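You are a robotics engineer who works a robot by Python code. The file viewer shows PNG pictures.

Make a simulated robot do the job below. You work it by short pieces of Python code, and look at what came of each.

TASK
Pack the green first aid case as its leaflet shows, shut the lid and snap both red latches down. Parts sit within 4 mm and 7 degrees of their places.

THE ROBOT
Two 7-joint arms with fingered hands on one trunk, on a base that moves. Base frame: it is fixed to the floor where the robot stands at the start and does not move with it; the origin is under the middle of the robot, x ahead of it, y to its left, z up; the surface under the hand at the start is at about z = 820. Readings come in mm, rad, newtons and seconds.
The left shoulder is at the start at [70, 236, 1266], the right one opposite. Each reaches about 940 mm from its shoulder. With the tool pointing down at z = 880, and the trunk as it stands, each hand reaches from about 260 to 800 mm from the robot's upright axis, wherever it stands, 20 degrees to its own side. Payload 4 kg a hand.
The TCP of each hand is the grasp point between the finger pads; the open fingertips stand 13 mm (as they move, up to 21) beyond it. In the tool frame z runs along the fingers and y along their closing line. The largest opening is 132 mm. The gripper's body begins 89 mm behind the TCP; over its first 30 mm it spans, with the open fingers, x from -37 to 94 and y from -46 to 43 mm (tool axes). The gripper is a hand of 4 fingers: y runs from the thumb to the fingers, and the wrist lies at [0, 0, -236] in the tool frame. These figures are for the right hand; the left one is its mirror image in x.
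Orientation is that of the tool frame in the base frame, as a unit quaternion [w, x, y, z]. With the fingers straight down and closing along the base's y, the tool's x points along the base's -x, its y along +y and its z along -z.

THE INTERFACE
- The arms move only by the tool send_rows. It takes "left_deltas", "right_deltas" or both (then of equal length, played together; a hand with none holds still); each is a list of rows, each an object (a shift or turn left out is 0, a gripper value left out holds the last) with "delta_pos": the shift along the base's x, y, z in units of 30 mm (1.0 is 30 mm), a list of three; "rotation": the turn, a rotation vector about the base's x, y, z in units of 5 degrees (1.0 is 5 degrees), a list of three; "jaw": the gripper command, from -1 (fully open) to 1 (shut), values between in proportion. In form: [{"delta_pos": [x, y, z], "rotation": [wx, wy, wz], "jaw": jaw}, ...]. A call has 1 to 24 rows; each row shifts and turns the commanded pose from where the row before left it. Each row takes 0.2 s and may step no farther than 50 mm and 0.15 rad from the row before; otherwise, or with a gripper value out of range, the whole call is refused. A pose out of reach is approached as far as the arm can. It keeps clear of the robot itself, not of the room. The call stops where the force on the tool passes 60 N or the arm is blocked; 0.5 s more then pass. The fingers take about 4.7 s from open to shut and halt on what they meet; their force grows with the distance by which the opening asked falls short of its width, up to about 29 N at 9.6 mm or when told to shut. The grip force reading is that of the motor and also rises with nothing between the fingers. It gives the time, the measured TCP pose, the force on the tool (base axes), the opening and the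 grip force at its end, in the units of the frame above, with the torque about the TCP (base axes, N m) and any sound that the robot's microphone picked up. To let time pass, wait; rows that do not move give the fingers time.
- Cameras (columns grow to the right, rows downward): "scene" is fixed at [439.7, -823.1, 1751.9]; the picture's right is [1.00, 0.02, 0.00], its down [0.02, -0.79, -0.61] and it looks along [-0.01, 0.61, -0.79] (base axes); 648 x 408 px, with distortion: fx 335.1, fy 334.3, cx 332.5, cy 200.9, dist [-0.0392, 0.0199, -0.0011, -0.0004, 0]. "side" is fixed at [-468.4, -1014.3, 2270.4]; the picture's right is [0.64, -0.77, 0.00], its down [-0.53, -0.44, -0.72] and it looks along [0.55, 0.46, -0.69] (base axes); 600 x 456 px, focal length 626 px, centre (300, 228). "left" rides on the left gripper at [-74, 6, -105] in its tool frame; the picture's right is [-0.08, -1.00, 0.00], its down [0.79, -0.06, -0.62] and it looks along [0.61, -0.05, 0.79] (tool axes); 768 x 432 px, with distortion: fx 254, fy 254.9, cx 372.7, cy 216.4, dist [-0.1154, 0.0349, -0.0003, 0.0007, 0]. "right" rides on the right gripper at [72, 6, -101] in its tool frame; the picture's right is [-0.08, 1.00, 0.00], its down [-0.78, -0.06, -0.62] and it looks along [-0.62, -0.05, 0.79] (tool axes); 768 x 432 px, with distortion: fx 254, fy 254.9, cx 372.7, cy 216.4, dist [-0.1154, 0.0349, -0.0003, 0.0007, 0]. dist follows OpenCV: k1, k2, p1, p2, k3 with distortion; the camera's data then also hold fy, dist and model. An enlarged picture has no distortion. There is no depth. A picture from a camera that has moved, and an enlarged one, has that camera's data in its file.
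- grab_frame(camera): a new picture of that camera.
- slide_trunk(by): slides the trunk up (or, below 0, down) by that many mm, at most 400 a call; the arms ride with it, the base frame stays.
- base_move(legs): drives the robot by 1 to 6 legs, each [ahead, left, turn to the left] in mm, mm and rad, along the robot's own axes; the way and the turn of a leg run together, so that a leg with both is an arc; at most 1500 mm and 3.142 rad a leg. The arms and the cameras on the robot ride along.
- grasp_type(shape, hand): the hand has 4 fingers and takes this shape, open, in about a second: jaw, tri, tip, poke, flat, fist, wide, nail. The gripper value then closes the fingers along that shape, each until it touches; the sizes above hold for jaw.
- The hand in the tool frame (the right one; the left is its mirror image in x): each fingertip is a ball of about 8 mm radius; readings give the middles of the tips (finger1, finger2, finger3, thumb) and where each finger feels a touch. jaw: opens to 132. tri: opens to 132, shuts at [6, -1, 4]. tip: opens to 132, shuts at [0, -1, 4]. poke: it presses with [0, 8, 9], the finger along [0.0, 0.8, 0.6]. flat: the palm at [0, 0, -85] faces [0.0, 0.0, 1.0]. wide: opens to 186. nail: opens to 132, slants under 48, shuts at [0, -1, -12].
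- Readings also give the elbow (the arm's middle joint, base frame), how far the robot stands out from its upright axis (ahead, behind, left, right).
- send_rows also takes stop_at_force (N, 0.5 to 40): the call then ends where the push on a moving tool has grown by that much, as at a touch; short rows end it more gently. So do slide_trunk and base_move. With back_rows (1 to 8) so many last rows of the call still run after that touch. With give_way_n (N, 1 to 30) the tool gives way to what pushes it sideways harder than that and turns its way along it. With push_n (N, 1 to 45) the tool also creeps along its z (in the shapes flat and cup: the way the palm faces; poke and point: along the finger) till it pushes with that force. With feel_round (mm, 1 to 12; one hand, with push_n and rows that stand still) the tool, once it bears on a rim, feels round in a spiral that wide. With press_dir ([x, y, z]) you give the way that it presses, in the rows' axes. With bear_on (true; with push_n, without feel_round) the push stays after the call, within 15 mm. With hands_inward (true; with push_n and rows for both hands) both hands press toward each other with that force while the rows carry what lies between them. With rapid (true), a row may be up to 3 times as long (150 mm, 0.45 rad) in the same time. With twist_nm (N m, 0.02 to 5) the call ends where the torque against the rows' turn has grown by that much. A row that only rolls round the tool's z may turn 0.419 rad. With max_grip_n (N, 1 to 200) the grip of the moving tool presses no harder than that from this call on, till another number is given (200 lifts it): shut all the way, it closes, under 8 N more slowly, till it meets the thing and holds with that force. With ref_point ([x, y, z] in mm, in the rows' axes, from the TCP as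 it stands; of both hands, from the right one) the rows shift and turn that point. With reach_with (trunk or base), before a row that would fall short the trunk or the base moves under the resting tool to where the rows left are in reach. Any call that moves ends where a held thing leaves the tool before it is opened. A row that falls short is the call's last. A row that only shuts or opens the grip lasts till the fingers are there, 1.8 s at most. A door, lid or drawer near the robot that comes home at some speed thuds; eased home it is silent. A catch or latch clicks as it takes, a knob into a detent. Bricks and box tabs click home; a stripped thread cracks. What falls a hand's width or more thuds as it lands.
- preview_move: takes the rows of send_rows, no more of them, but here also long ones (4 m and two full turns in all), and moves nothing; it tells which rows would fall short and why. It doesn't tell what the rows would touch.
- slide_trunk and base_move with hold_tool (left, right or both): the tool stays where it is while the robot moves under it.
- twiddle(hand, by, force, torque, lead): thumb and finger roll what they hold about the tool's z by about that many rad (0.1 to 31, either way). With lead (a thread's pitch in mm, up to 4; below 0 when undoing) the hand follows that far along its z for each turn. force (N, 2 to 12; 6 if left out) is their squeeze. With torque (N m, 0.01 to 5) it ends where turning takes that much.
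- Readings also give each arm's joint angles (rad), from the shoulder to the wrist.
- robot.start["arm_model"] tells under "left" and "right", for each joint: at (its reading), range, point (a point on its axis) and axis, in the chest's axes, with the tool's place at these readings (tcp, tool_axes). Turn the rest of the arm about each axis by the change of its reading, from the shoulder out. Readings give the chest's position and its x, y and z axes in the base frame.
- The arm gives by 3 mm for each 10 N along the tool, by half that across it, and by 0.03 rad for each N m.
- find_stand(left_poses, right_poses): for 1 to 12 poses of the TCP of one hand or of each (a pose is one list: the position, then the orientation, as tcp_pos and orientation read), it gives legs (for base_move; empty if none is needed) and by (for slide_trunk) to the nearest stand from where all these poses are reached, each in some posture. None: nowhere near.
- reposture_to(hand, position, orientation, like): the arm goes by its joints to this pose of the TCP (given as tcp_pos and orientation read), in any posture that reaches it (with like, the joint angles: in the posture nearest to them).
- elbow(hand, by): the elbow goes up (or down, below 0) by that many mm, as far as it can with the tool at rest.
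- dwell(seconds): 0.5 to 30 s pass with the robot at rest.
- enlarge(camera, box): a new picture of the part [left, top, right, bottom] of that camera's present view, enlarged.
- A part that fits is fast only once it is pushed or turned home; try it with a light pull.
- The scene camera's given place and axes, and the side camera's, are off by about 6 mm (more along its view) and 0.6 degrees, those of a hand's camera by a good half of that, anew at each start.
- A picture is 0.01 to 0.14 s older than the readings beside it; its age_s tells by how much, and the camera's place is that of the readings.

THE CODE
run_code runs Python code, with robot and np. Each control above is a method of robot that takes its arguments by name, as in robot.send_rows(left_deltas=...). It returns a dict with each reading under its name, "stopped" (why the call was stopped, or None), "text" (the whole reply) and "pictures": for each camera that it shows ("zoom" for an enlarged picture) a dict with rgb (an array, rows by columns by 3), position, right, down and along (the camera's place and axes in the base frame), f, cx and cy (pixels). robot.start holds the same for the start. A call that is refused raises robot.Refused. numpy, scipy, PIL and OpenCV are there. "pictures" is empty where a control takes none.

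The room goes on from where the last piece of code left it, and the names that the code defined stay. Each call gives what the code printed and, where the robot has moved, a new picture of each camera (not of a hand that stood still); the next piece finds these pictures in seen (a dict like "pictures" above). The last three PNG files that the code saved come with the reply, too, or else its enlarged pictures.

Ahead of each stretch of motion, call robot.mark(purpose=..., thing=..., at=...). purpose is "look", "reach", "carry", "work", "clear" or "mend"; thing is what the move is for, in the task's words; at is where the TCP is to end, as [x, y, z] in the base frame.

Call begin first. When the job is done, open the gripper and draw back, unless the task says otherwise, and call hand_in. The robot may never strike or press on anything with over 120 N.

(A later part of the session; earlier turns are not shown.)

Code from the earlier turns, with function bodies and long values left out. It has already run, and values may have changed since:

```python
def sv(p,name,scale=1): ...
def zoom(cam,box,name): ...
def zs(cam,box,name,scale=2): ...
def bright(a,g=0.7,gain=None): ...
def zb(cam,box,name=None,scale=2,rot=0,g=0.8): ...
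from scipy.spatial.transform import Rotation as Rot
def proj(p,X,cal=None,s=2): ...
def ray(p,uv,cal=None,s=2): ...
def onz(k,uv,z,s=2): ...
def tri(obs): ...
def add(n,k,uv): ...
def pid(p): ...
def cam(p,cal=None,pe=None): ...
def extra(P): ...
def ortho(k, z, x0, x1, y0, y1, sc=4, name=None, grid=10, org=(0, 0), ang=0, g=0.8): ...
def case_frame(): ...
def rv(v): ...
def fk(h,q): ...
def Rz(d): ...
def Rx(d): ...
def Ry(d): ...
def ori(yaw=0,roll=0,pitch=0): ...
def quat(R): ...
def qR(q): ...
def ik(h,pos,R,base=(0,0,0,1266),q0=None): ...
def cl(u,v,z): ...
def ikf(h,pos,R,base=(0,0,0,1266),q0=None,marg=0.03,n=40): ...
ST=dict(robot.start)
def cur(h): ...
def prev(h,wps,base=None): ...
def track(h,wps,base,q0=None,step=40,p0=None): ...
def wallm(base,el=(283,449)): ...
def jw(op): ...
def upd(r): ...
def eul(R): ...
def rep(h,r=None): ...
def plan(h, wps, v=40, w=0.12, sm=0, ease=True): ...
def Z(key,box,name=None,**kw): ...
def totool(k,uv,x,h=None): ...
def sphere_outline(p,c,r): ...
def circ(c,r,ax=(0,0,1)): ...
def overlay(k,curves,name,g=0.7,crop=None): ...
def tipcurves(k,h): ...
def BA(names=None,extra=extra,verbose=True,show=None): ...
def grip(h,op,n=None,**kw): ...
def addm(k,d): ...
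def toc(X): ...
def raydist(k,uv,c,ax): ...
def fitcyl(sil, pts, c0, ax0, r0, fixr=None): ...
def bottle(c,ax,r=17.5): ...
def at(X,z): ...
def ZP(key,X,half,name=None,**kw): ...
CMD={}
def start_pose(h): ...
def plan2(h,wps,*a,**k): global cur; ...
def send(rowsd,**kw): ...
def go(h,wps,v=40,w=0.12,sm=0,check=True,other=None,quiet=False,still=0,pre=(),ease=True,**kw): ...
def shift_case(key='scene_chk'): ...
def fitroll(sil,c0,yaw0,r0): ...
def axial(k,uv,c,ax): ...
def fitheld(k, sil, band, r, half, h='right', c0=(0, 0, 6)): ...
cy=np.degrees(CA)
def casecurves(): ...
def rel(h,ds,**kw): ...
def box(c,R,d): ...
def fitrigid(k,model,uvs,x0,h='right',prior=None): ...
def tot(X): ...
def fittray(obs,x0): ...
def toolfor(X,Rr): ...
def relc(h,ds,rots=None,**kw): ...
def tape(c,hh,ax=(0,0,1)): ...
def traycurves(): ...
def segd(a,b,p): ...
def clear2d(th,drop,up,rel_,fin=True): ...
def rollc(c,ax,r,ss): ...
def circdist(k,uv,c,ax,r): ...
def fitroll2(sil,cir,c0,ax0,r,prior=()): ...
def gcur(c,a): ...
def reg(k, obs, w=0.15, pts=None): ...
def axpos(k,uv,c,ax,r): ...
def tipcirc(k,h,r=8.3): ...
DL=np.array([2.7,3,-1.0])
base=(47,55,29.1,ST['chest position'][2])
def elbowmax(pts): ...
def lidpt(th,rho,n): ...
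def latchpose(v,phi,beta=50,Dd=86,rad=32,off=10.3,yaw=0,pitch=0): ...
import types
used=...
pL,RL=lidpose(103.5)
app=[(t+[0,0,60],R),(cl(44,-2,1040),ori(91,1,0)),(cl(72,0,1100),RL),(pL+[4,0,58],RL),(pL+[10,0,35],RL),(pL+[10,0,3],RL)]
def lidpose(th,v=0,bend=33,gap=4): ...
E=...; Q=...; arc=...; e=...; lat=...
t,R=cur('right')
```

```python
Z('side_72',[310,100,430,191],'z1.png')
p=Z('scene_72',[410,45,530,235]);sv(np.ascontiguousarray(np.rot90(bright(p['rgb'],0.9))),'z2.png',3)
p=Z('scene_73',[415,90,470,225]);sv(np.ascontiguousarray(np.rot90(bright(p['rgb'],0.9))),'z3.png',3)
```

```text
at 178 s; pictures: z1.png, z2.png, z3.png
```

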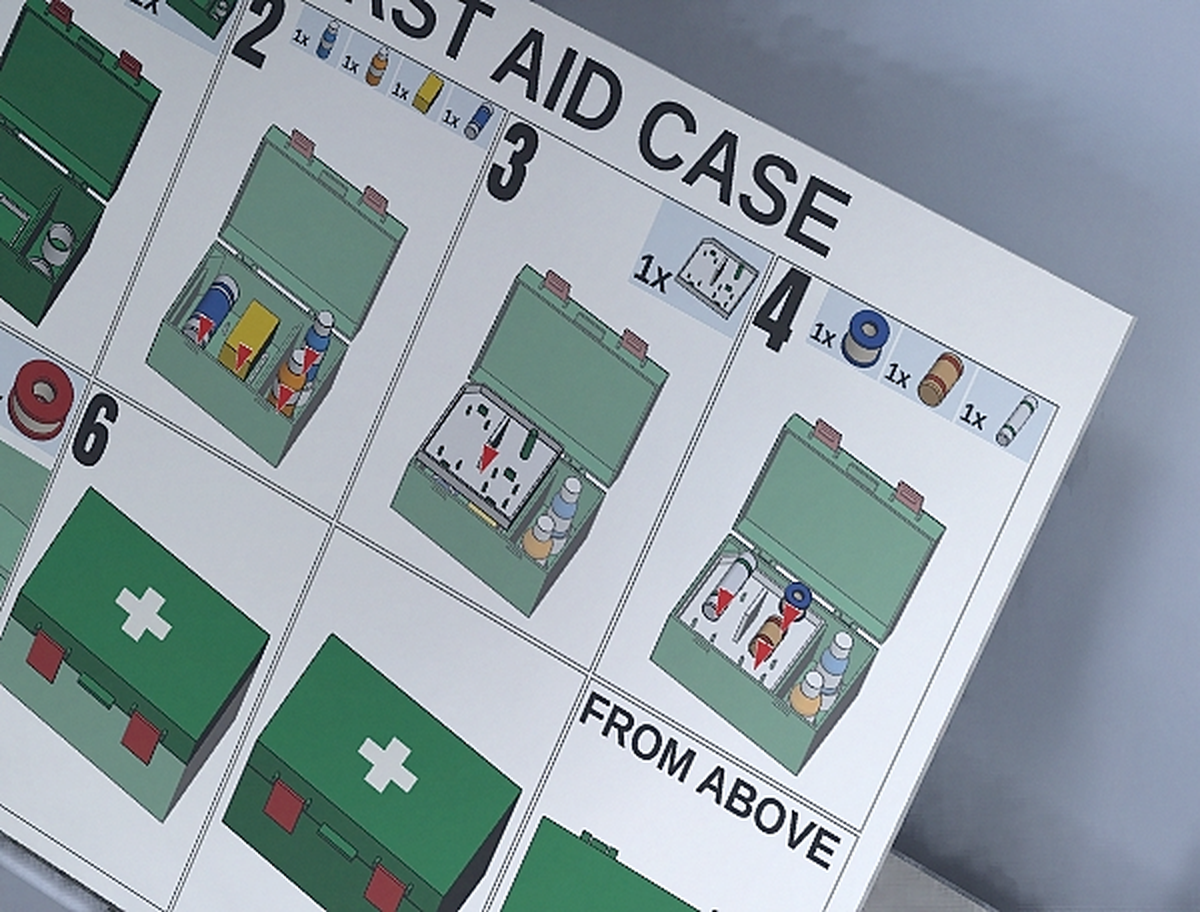

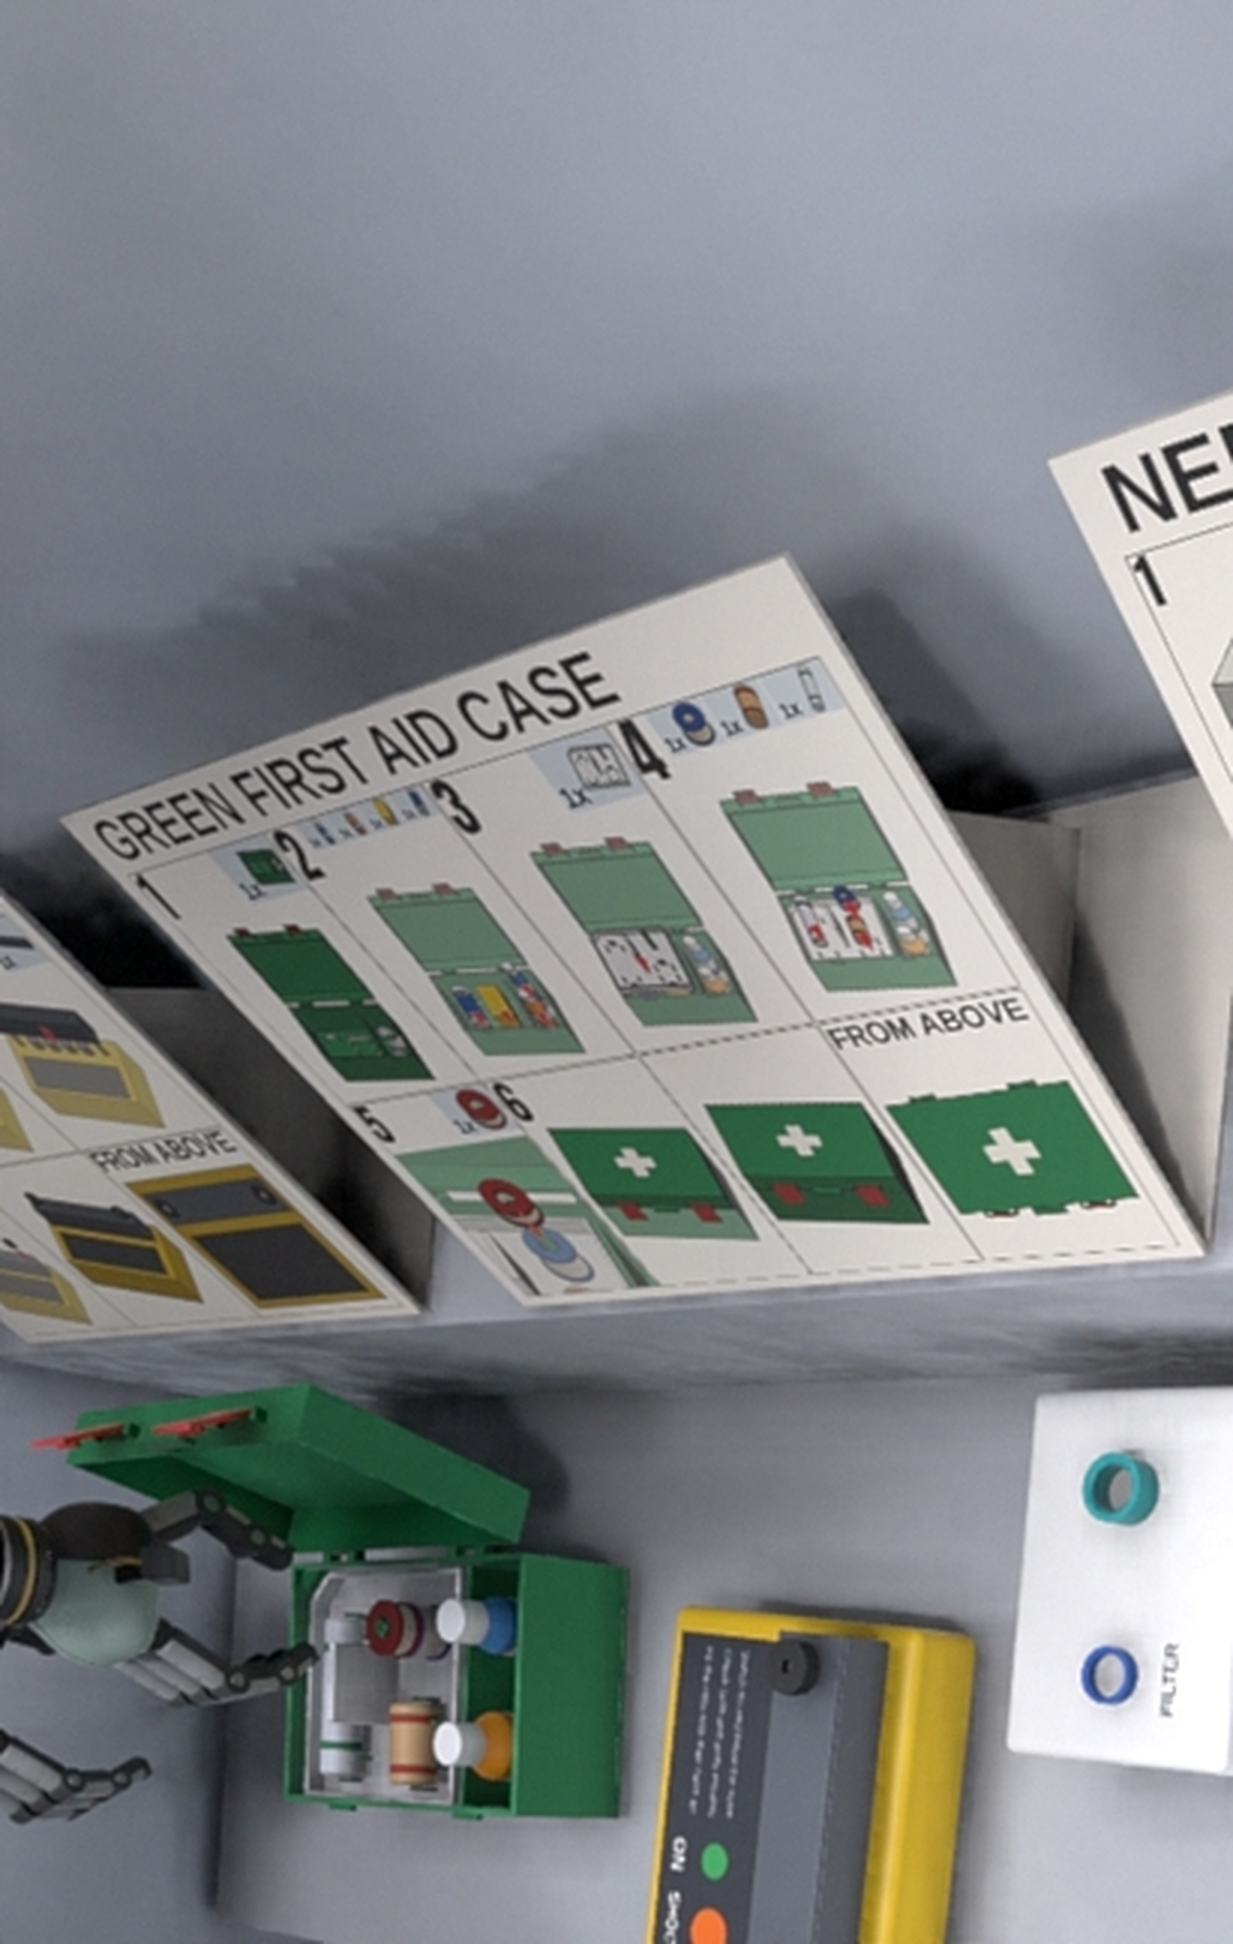

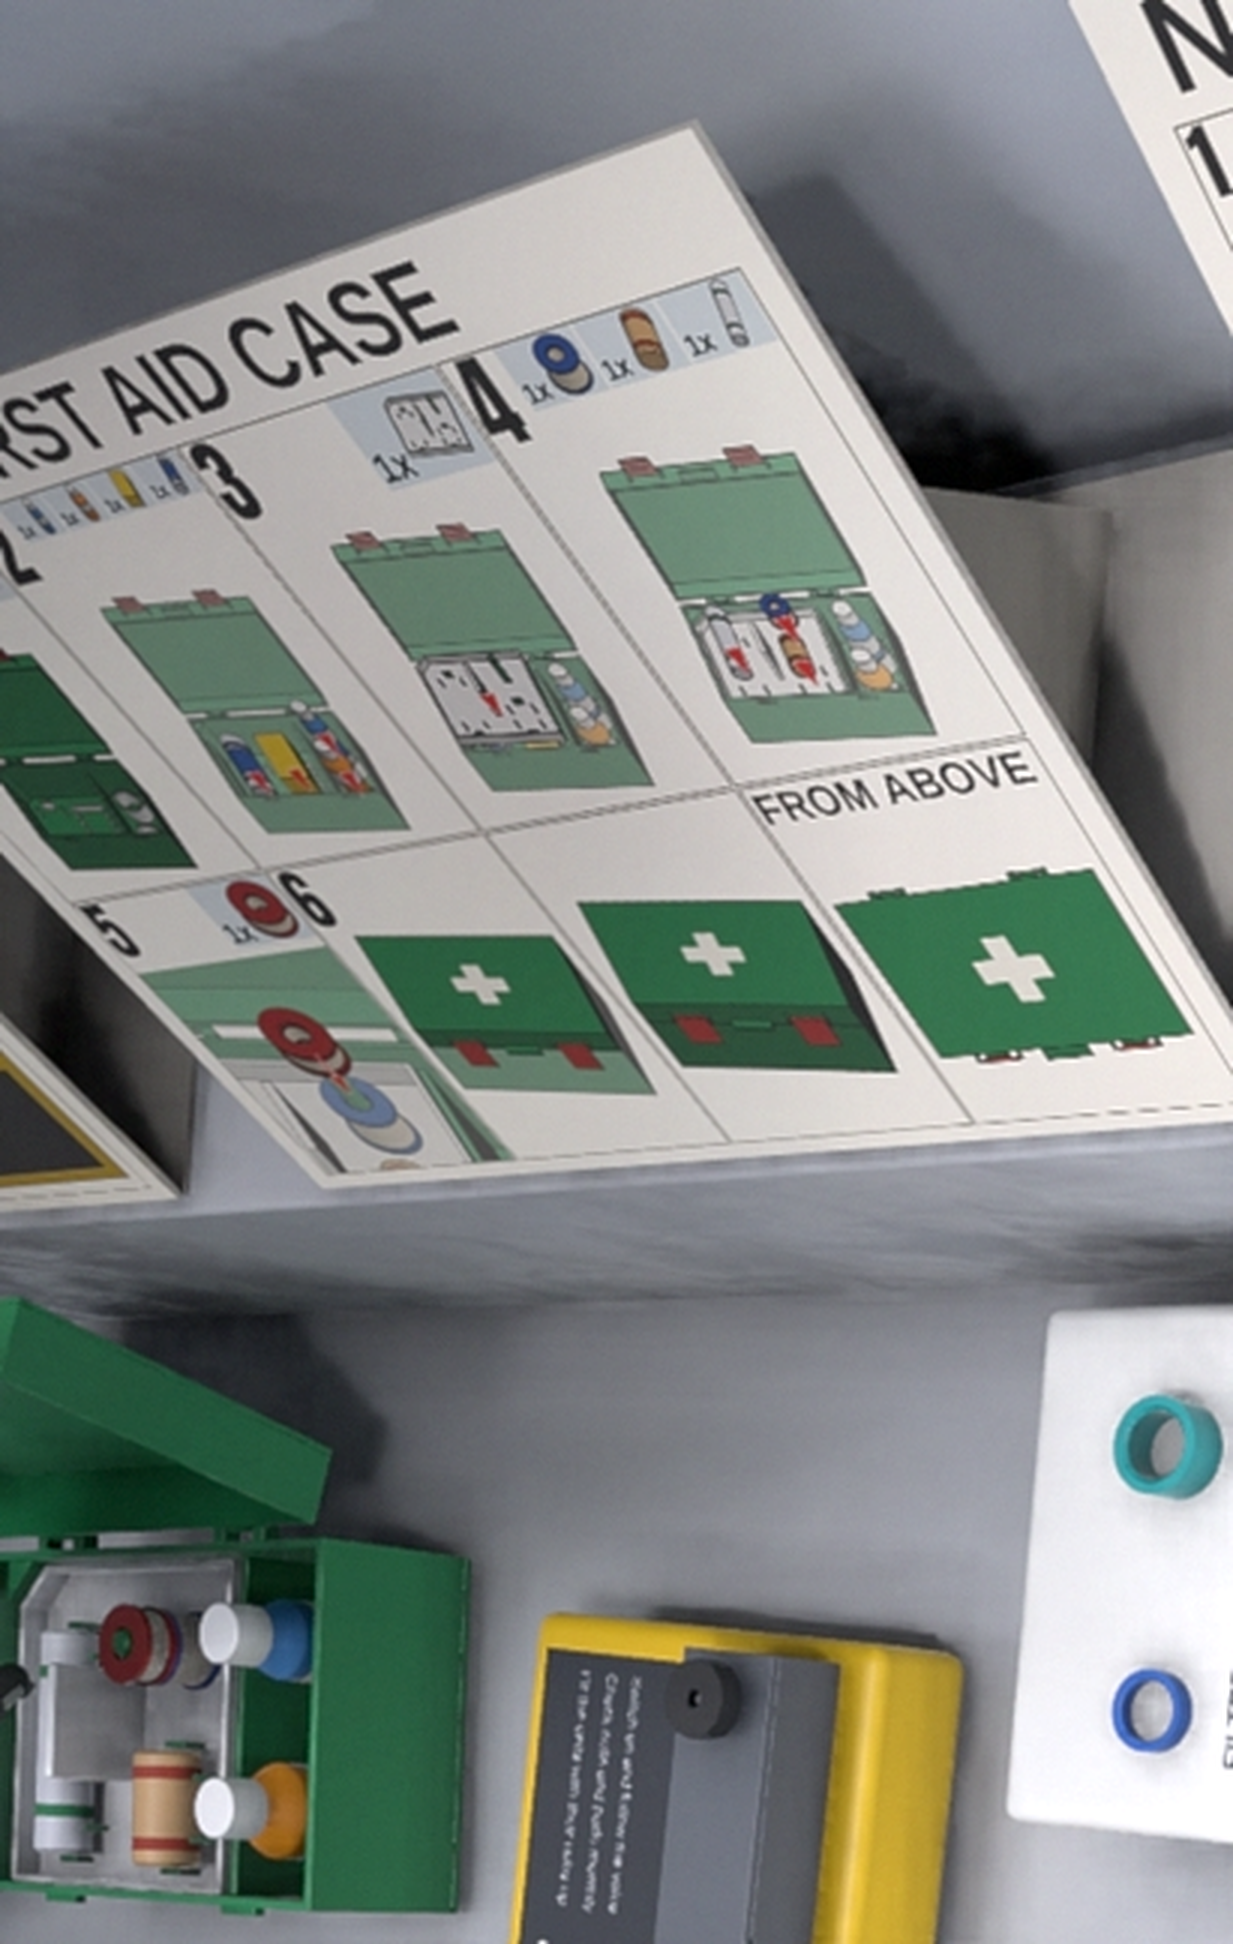

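```python
print('leaflet',toc(tri({'left_54':(803,457),'scene_54':(937,626)})),toc(tri({'left_54':(982,392),'scene_54':(948,497)})),toc(tri({'left_54':(1020,708),'scene_54':(1124,385)})))
pL,RL,oL=lidpose(103.5,gap=7)
app=[(cl(46,-2,1045),ori(91,1,0)),(cl(70,0,1104),RL),(pL+[-5,0,60],RL),(pL+[9,0,42],RL),(pL+[9,0,3],RL)]
rows=plan2('right',app,24,0.12,7,True);print(np.array([toc(x) for x in plan.pts]))
robot.mark(purpose='reach',thing='lid',at=(pL+[9,0,3]).tolist())
r=go('right',app,v=22,sm=7,still=1)
t,R=cur('right');print(toc(t))
def lidcur(th):
    o=[]
    for v in(-119.3,119.3,0): o.append([cl(lidpt(th,a,b)[0],v,lidpt(th,a,b)[1]) for a,b in[(6,0),(164.1,0),(164.1,32.6),(6,32.6),(6,0)]])
    o.append([cl(lidpt(th,a,3.2)[0],v,lidpt(th,a,3.2)[1]) for a,v in[(164,-22),(175.5,-22),(175.5,22),(164,22)]])
    return o
ZP('right_74',t,70);overlay('right_74',lidcur(103.5),'z1.png')
ZP('scene_74',t,90);overlay('scene_74',lidcur(103.5),'z2.png');
```

```text
leaflet [ 208.5  -35.6 1036.7] [ 214.5   11.1 1044.1] [ 243.   -23.9 1096.6]
[[  40.8   -4.5 1012.6]
 [  44.4   -2.8 1034.7]
 [  50.6   -1.6 1056.2]
 [  59.    -0.9 1077. ]
 [  67.8   -0.2 1097.2]
 [  85.7   -0.1 1105.4]
 [ 108.    -0.2 1107.4]
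 [ 127.2    0.  1102.2]
 [ 136.2    0.4 1083.1]
 [ 136.5    0.4 1060.8]
 [ 136.5    0.4 1051.8]]
13 rows; target [ 673.9  319.8 1051.8] cmd [ 673.7  319.9 1051.7]
right t 181.2 stop None [ 675.4  319.9 1054.1] yaw/roll/pitch [87.25, -0.08, -0.08] F [0.3, -0.5, 0.6] M [-0.02, 0.0, 0.02] open 45.8 grip 0.0
   tips [[23.4, 30.3, 5.1], [-0.6, 31.6, 5.3], [-23.6, 31.0, 5.6], [-0.7, -32.5, 3.6]] q [1.646, -0.014, -2.135, 0.785, -1.194, 0.442, -0.152]
[ 138.1    0.6 1054.1]
at 181 s; pictures: scene, right, side, z1.png, z2.png
```

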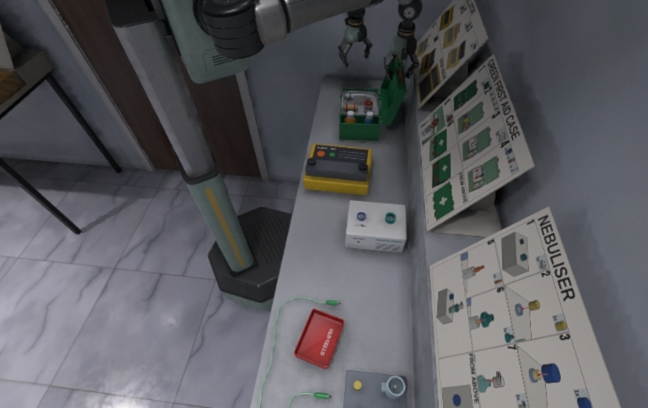

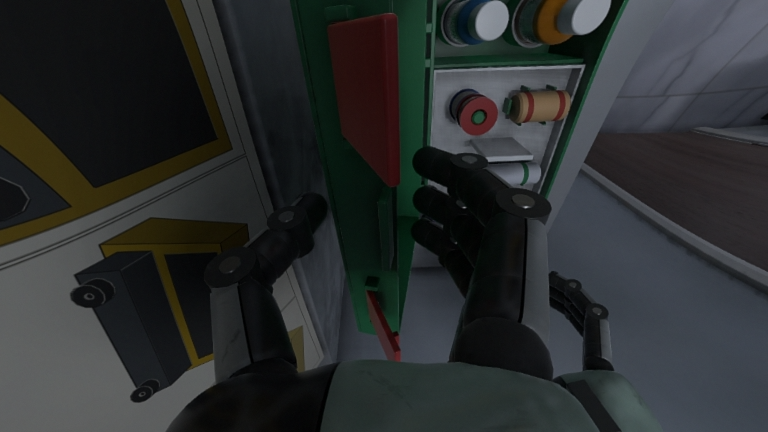

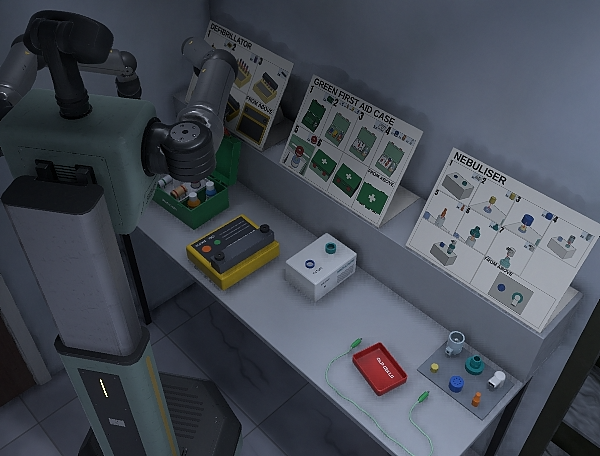

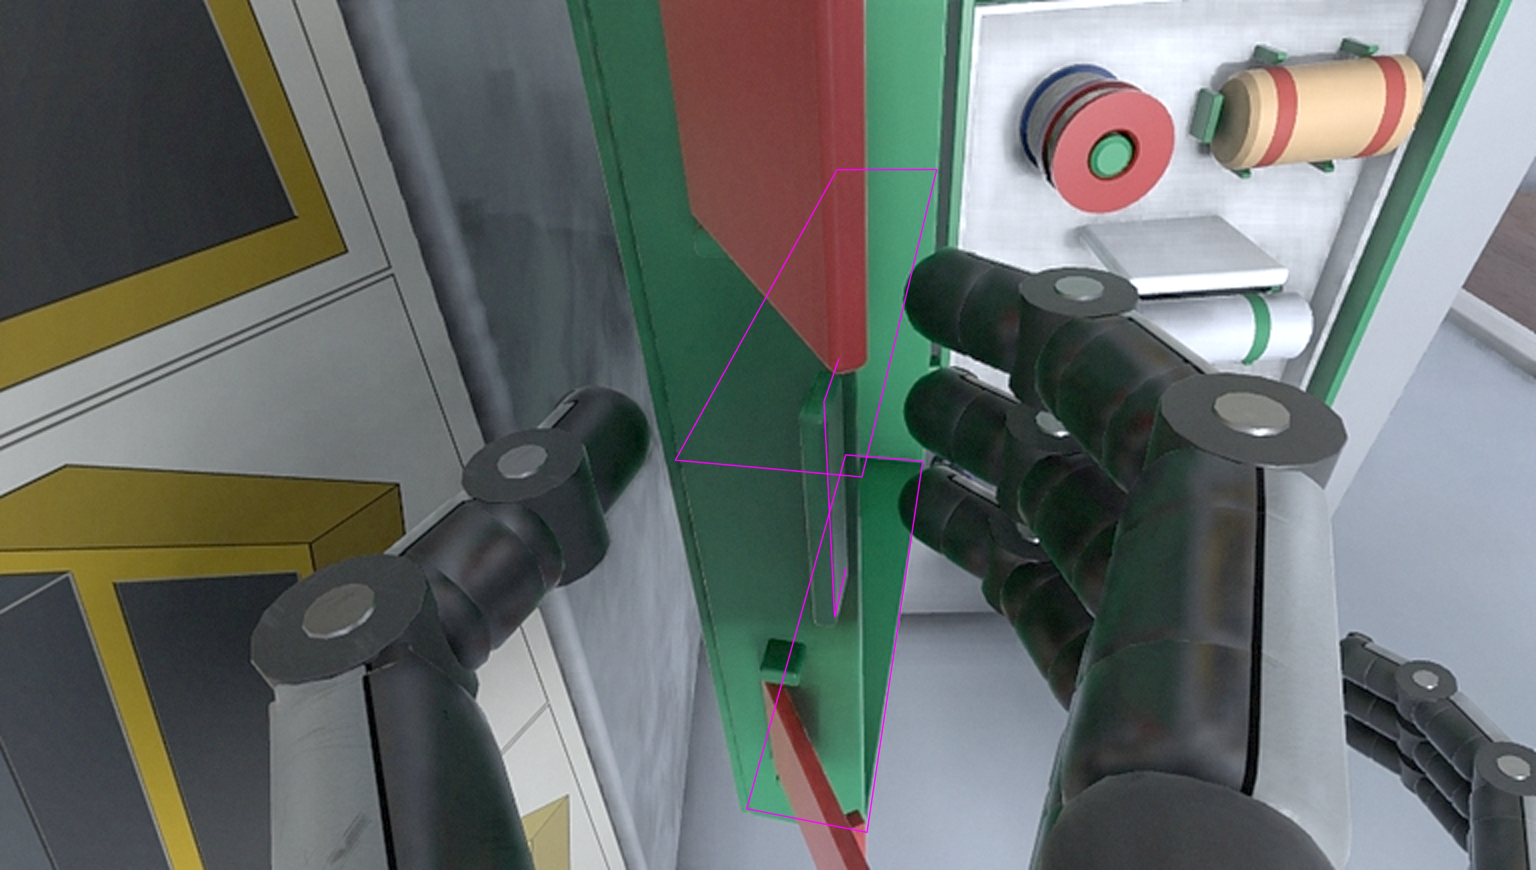

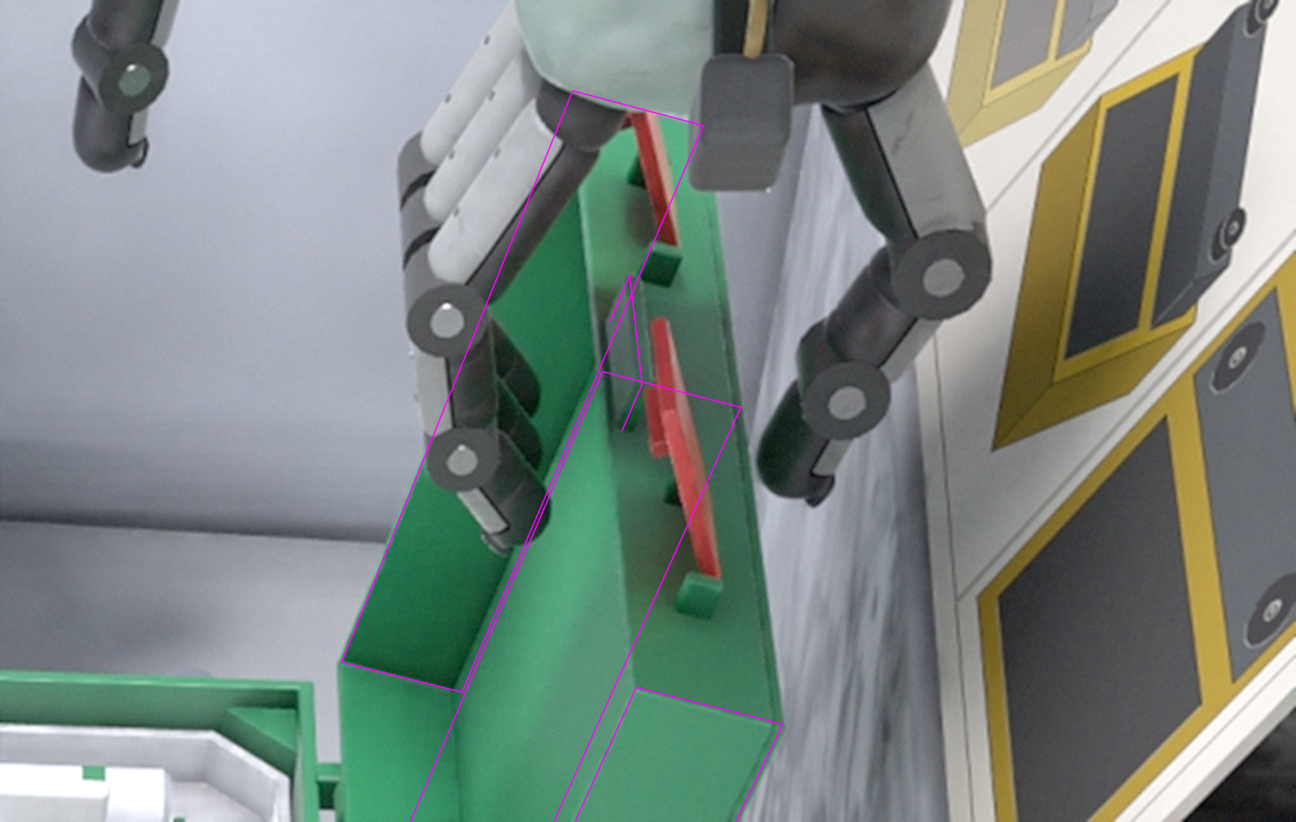

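```python
def exact(h,poses):
    p,Rr=start_pose(h);rows=[]
    for w in poses:
        row={'delta_pos':((w[0]-p)/30).tolist(),'rotation':(np.degrees(Rot.from_matrix(w[1]@Rr.T).as_rotvec())/5).tolist()}
        if len(w)>2 and w[2] is not None: row['jaw']=jw(w[2])
        rows.append(row);p,Rr=w[0],w[1]
    return rows
ths=[104.5,103,100,96,91.5,87,82.5,78,74,70,66,62,58,54,51]
rows=exact('right',[lidpose(th,gap=6) for th in ths])
tx=robot.preview_move(right_deltas=rows)['text'];print(tx[:30],[round(lidpose(th,gap=6)[2]) for th in ths])
if 'every row' in tx:
    robot.mark(purpose='work',thing='lid',at=lidpose(0,gap=6)[0].tolist())
    r=send({'right':rows});rep('right')
    t,R=cur('right');print(toc(t),toc(CMD['right']))
    ZP('right_75',t,70);overlay('right_75',lidcur(51),'z1.png')
    ZP('scene_75',cl(0,0,985),130);overlay('scene_75',lidcur(51)+casecurves(),'z2.png');
```

```text
every row is in reach
right fi [46, 46, 46, 46, 46, 46, 46, 46, 46, 46, 46, 46, 46, 47, 48]
right t 185.3 stop None [ 537.1  325.6 1041.3] yaw/roll/pitch [87.08, -6.08, 0.09] F [0.0, 0.0, -0.3] M [-0.02, -0.02, 0.04] open 48.1 grip 0.1
   tips [[22.2, 32.5, 4.4], [0.4, 31.9, 4.7], [-23.5, 32.1, 4.9], [-0.1, -32.6, 3.1]] q [1.667, 0.058, -1.979, 1.408, -1.222, 0.056, 0.342]
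[  -0.3   -0.5 1041.3] [  -1.5   -0.  1038.7]
at 185 s; pictures: scene, right, side, z1.png, z2.png
```

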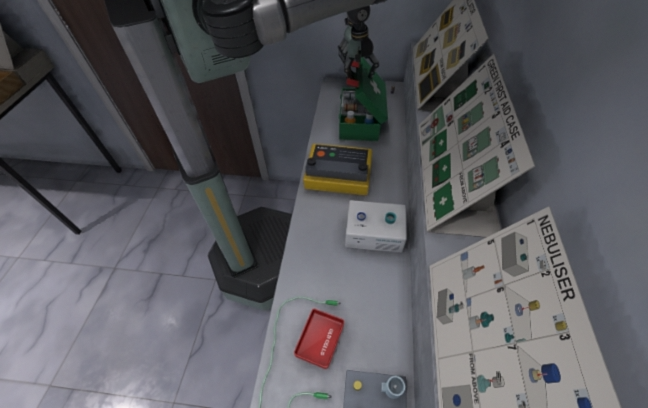

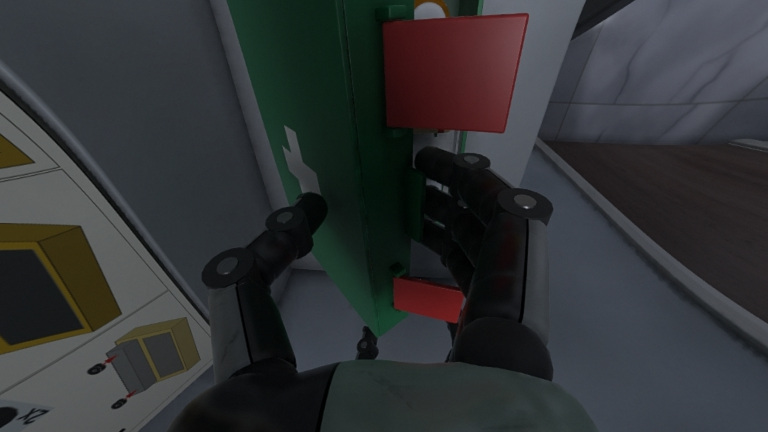

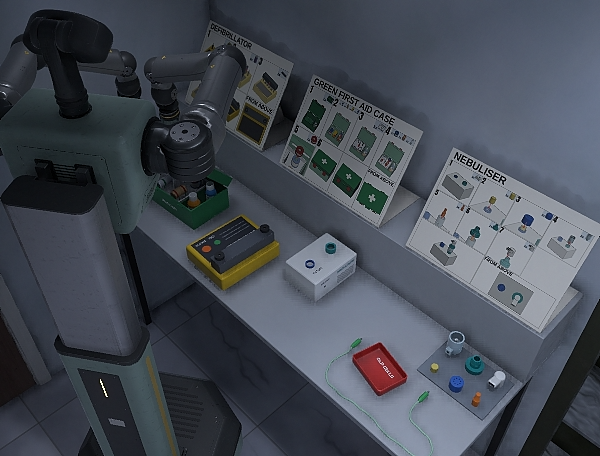

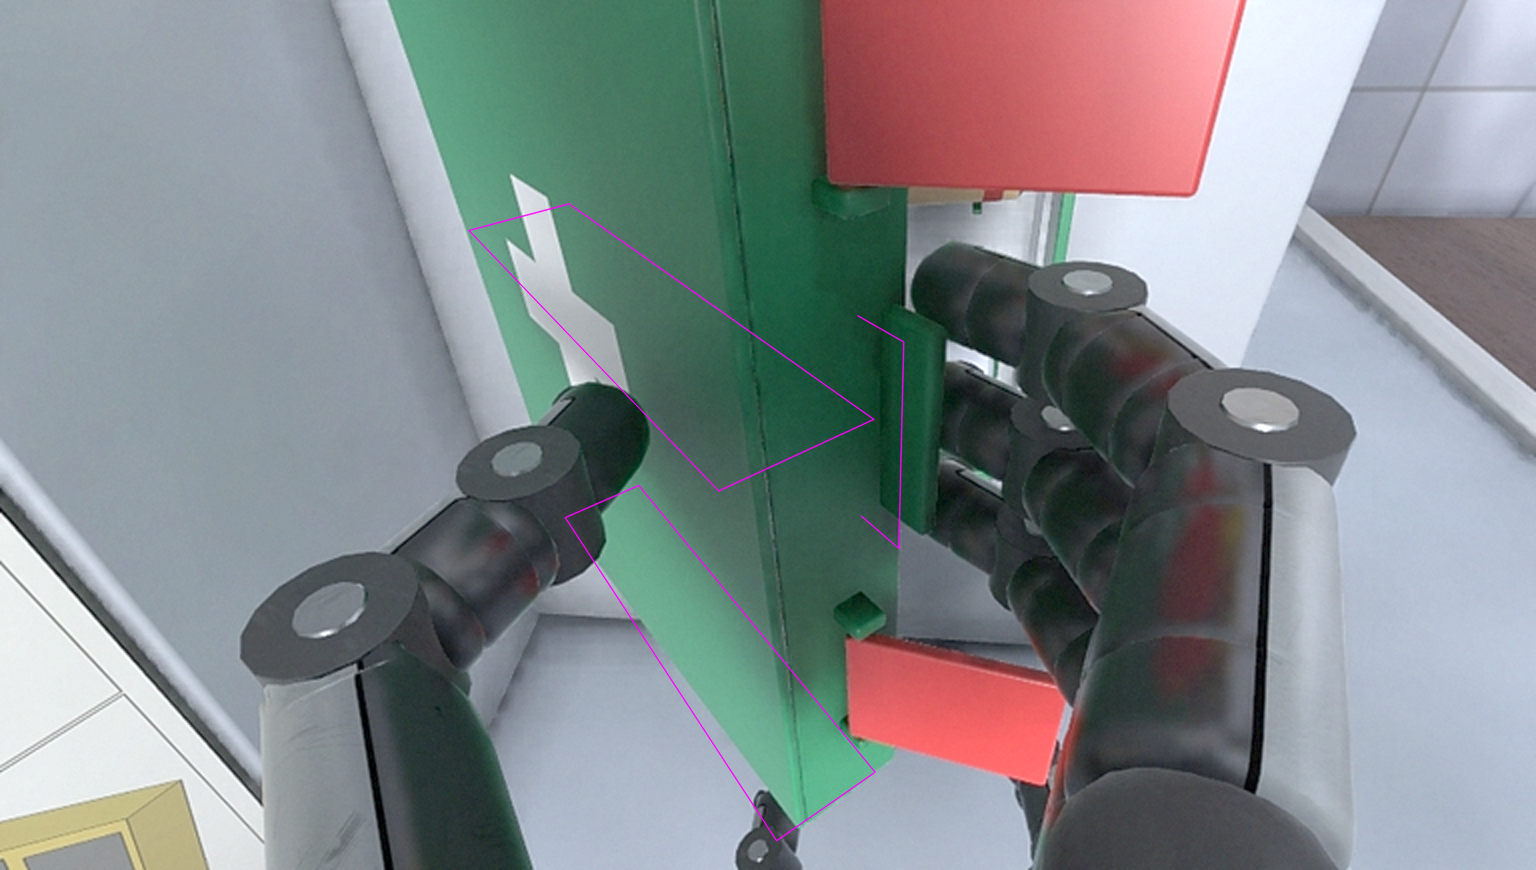

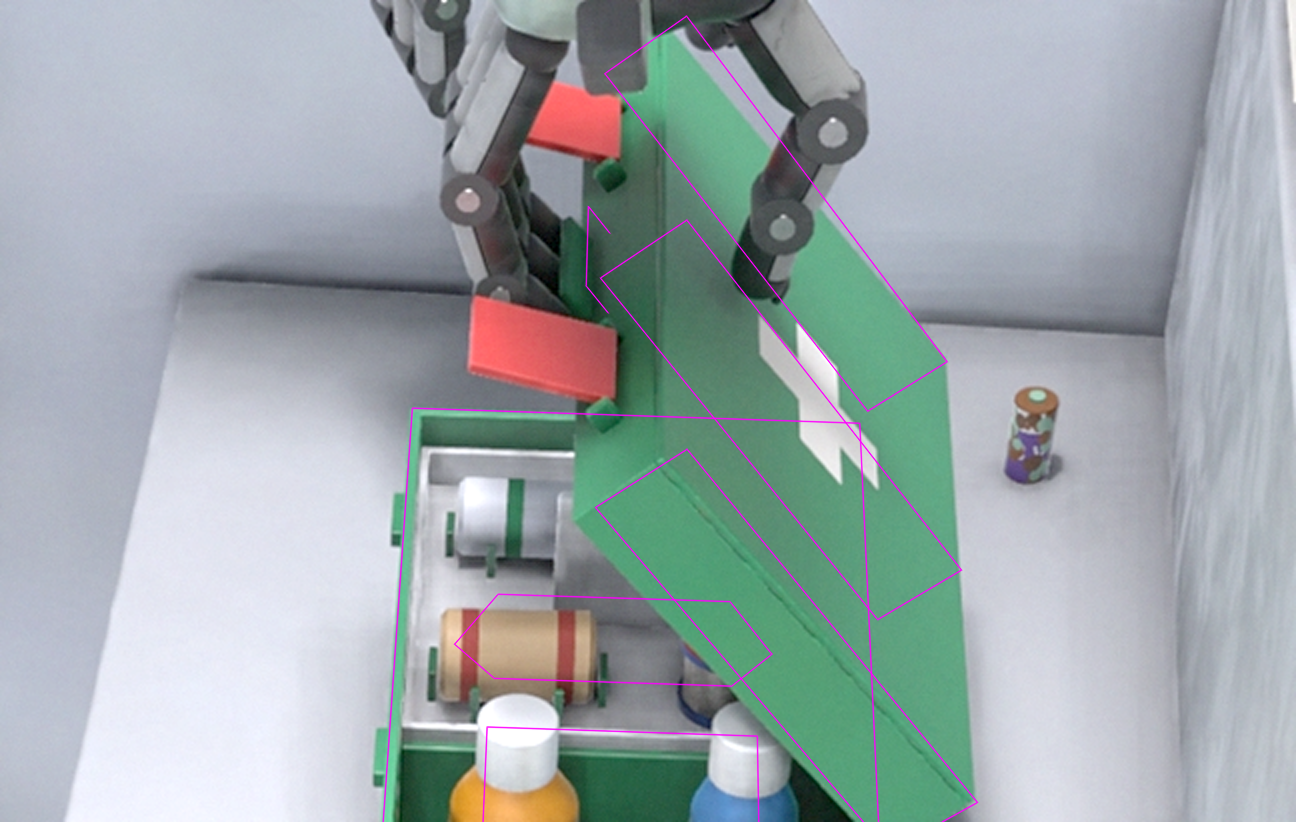

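```python
ths=[48.5,44.5,40,35.5,31,26.5,22.5,19,16,13.5,12]
rows=exact('right',[lidpose(th,gap=6) for th in ths])
tx=robot.preview_move(right_deltas=rows)['text'];print(tx[:30],[round(lidpose(th,gap=6)[2]) for th in ths])
if 'every row' in tx:
    r=send({'right':rows});rep('right')
    t,R=cur('right');print(toc(t),toc(CMD['right']),[toc(t+R@np.array(x)) for x in ST['right_fingertips']])
    ZP('right_76',t,70);overlay('right_76',lidcur(9.5),'z1.png')
    ZP('scene_76',cl(-50,0,945),85);overlay('scene_76',lidcur(9.5),'z2.png');
```

```text
every row is in reach
right fi [49, 51, 53, 55, 58, 60, 63, 66, 68, 70, 71]
right t 187.9 stop None [488.8 328.7 955.3] yaw/roll/pitch [87.3, -26.65, -0.14] F [0.0, 0.3, -0.4] M [0.01, 0.02, 0.01] open 69.5 grip 0.1
   tips [[23.7, 43.7, 5.9], [0.1, 43.2, 4.5], [-22.8, 42.7, 5.0], [0.1, -45.1, 2.7]] q [1.511, -0.223, -2.166, 1.415, -1.278, -0.344, 0.695]
[-48.7   0.2 955.3] [-51.9   0.1 953.6] [array([-85.1, -23.5, 930.4]), array([-85.3,   0.1, 931.9]), array([-84.7,  23. , 931.7]), array([ -7.2,   0.2, 973.1])]
at 188 s; pictures: scene, right, side, z1.png, z2.png
```

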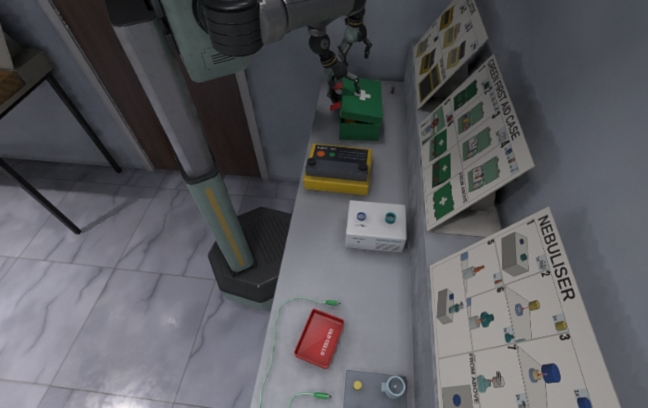

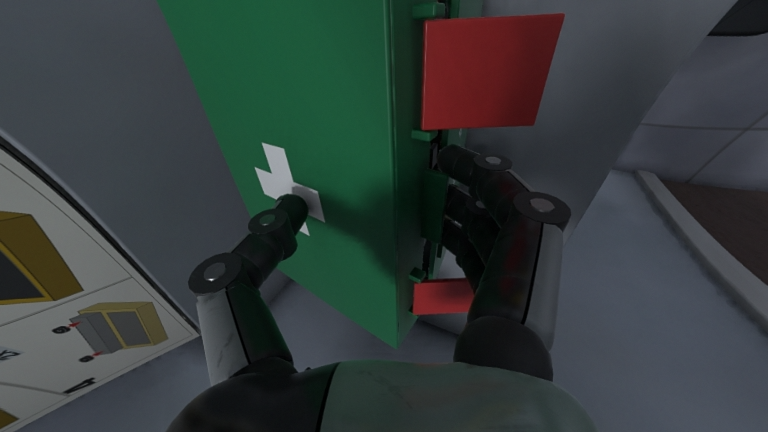

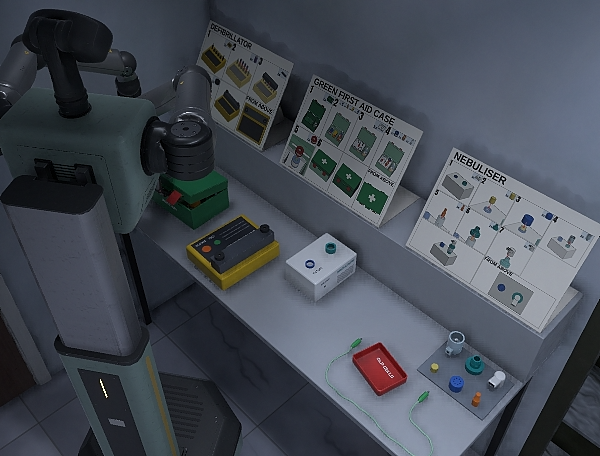

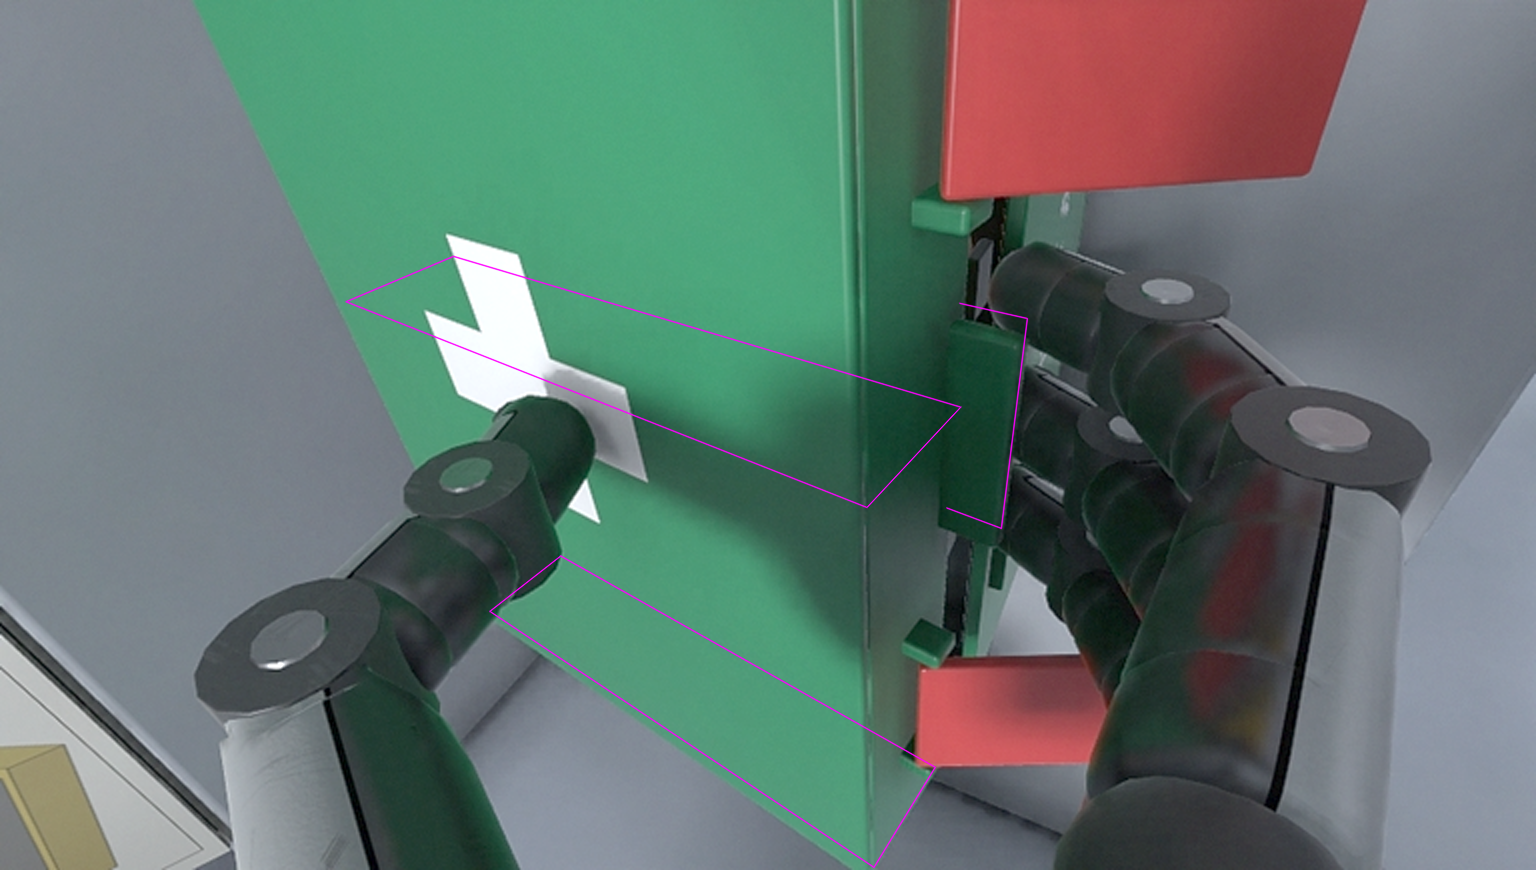

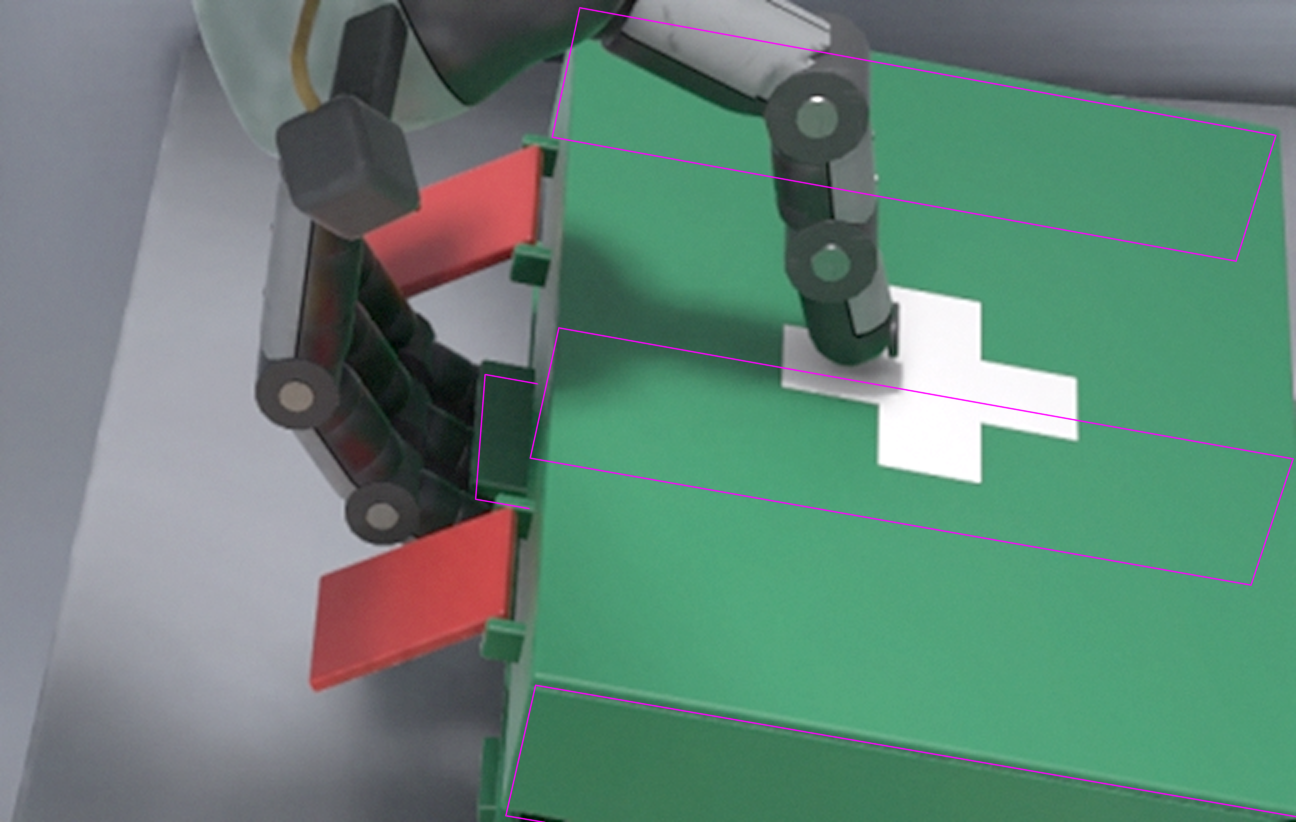

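```python
ths=[10.5,8.5,6.5,4.8,3.4,2.3,1.4,0.6]
off=Rz(cy)@np.array([-2.0,0,0])
ps=[lidpose(th,gap=6) for th in ths];ps=[(w[0]+off*min(1,(i+1)/2),w[1],w[2]) for i,w in enumerate(ps)]
rows=exact('right',ps)+[{}]
tx=robot.preview_move(right_deltas=rows)['text'];print(tx[:30],[round(w[2]) for w in ps])
if 'every row' in tx:
    r=send({'right':rows});rep('right');print([x for x in r['text'].split('\n') if 'sound' in x.lower() or 'heard' in x.lower()],r['text'][:200])
    t,R=cur('right');print(toc(t),toc(CMD['right']),[toc(t+R@np.array(x)) for x in ST['right_fingertips']])
    ZP('right_77',t,80);overlay('right_77',lidcur(0),'z1.png')
    ZP('scene_77',cl(-50,0,915),85);overlay('scene_77',lidcur(0),'z2.png')
    ZP('side_77',cl(-70,-30,905),85,'z3.png')
```

```text
every row is in reach
right fi [73, 75, 77, 79, 80, 82, 83, 84]
right t 190.1 stop None [484.4 329.3 928.2] yaw/roll/pitch [86.94, -32.62, 0.2] F [-0.4, -0.5, -0.5] M [0.01, 0.0, 0.03] open 82.1 grip 0.0
   tips [[23.7, 49.2, 4.5], [0.2, 48.8, 5.1], [-23.2, 48.7, 4.6], [-0.4, -51.6, 2.9]] q [1.422, -0.312, -2.227, 1.311, -1.321, -0.431, 0.744]
[] time: 190.1
left_tcp_pos: [522.2, 526.3, 1000.1]
left_orientation: [-0.047, 0.81, -0.585, -0.005]
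left_force: [-0.4, 0.8, 0.3]
left_moment: [0.02, -0.01, -0.02]
left_opening: 79.7
left_finger_force: 0
[-53.2   0.6 928.2] [-54.7  -0.  926.2] [array([-92.3, -22.9, 898. ]), array([-91.5,   0.6, 897.6]), array([-91.6,  24. , 898. ]), array([ -8.1,   0.8, 953.6])]
at 190 s; pictures: scene, right, side, z1.png, z2.png, z3.png
```

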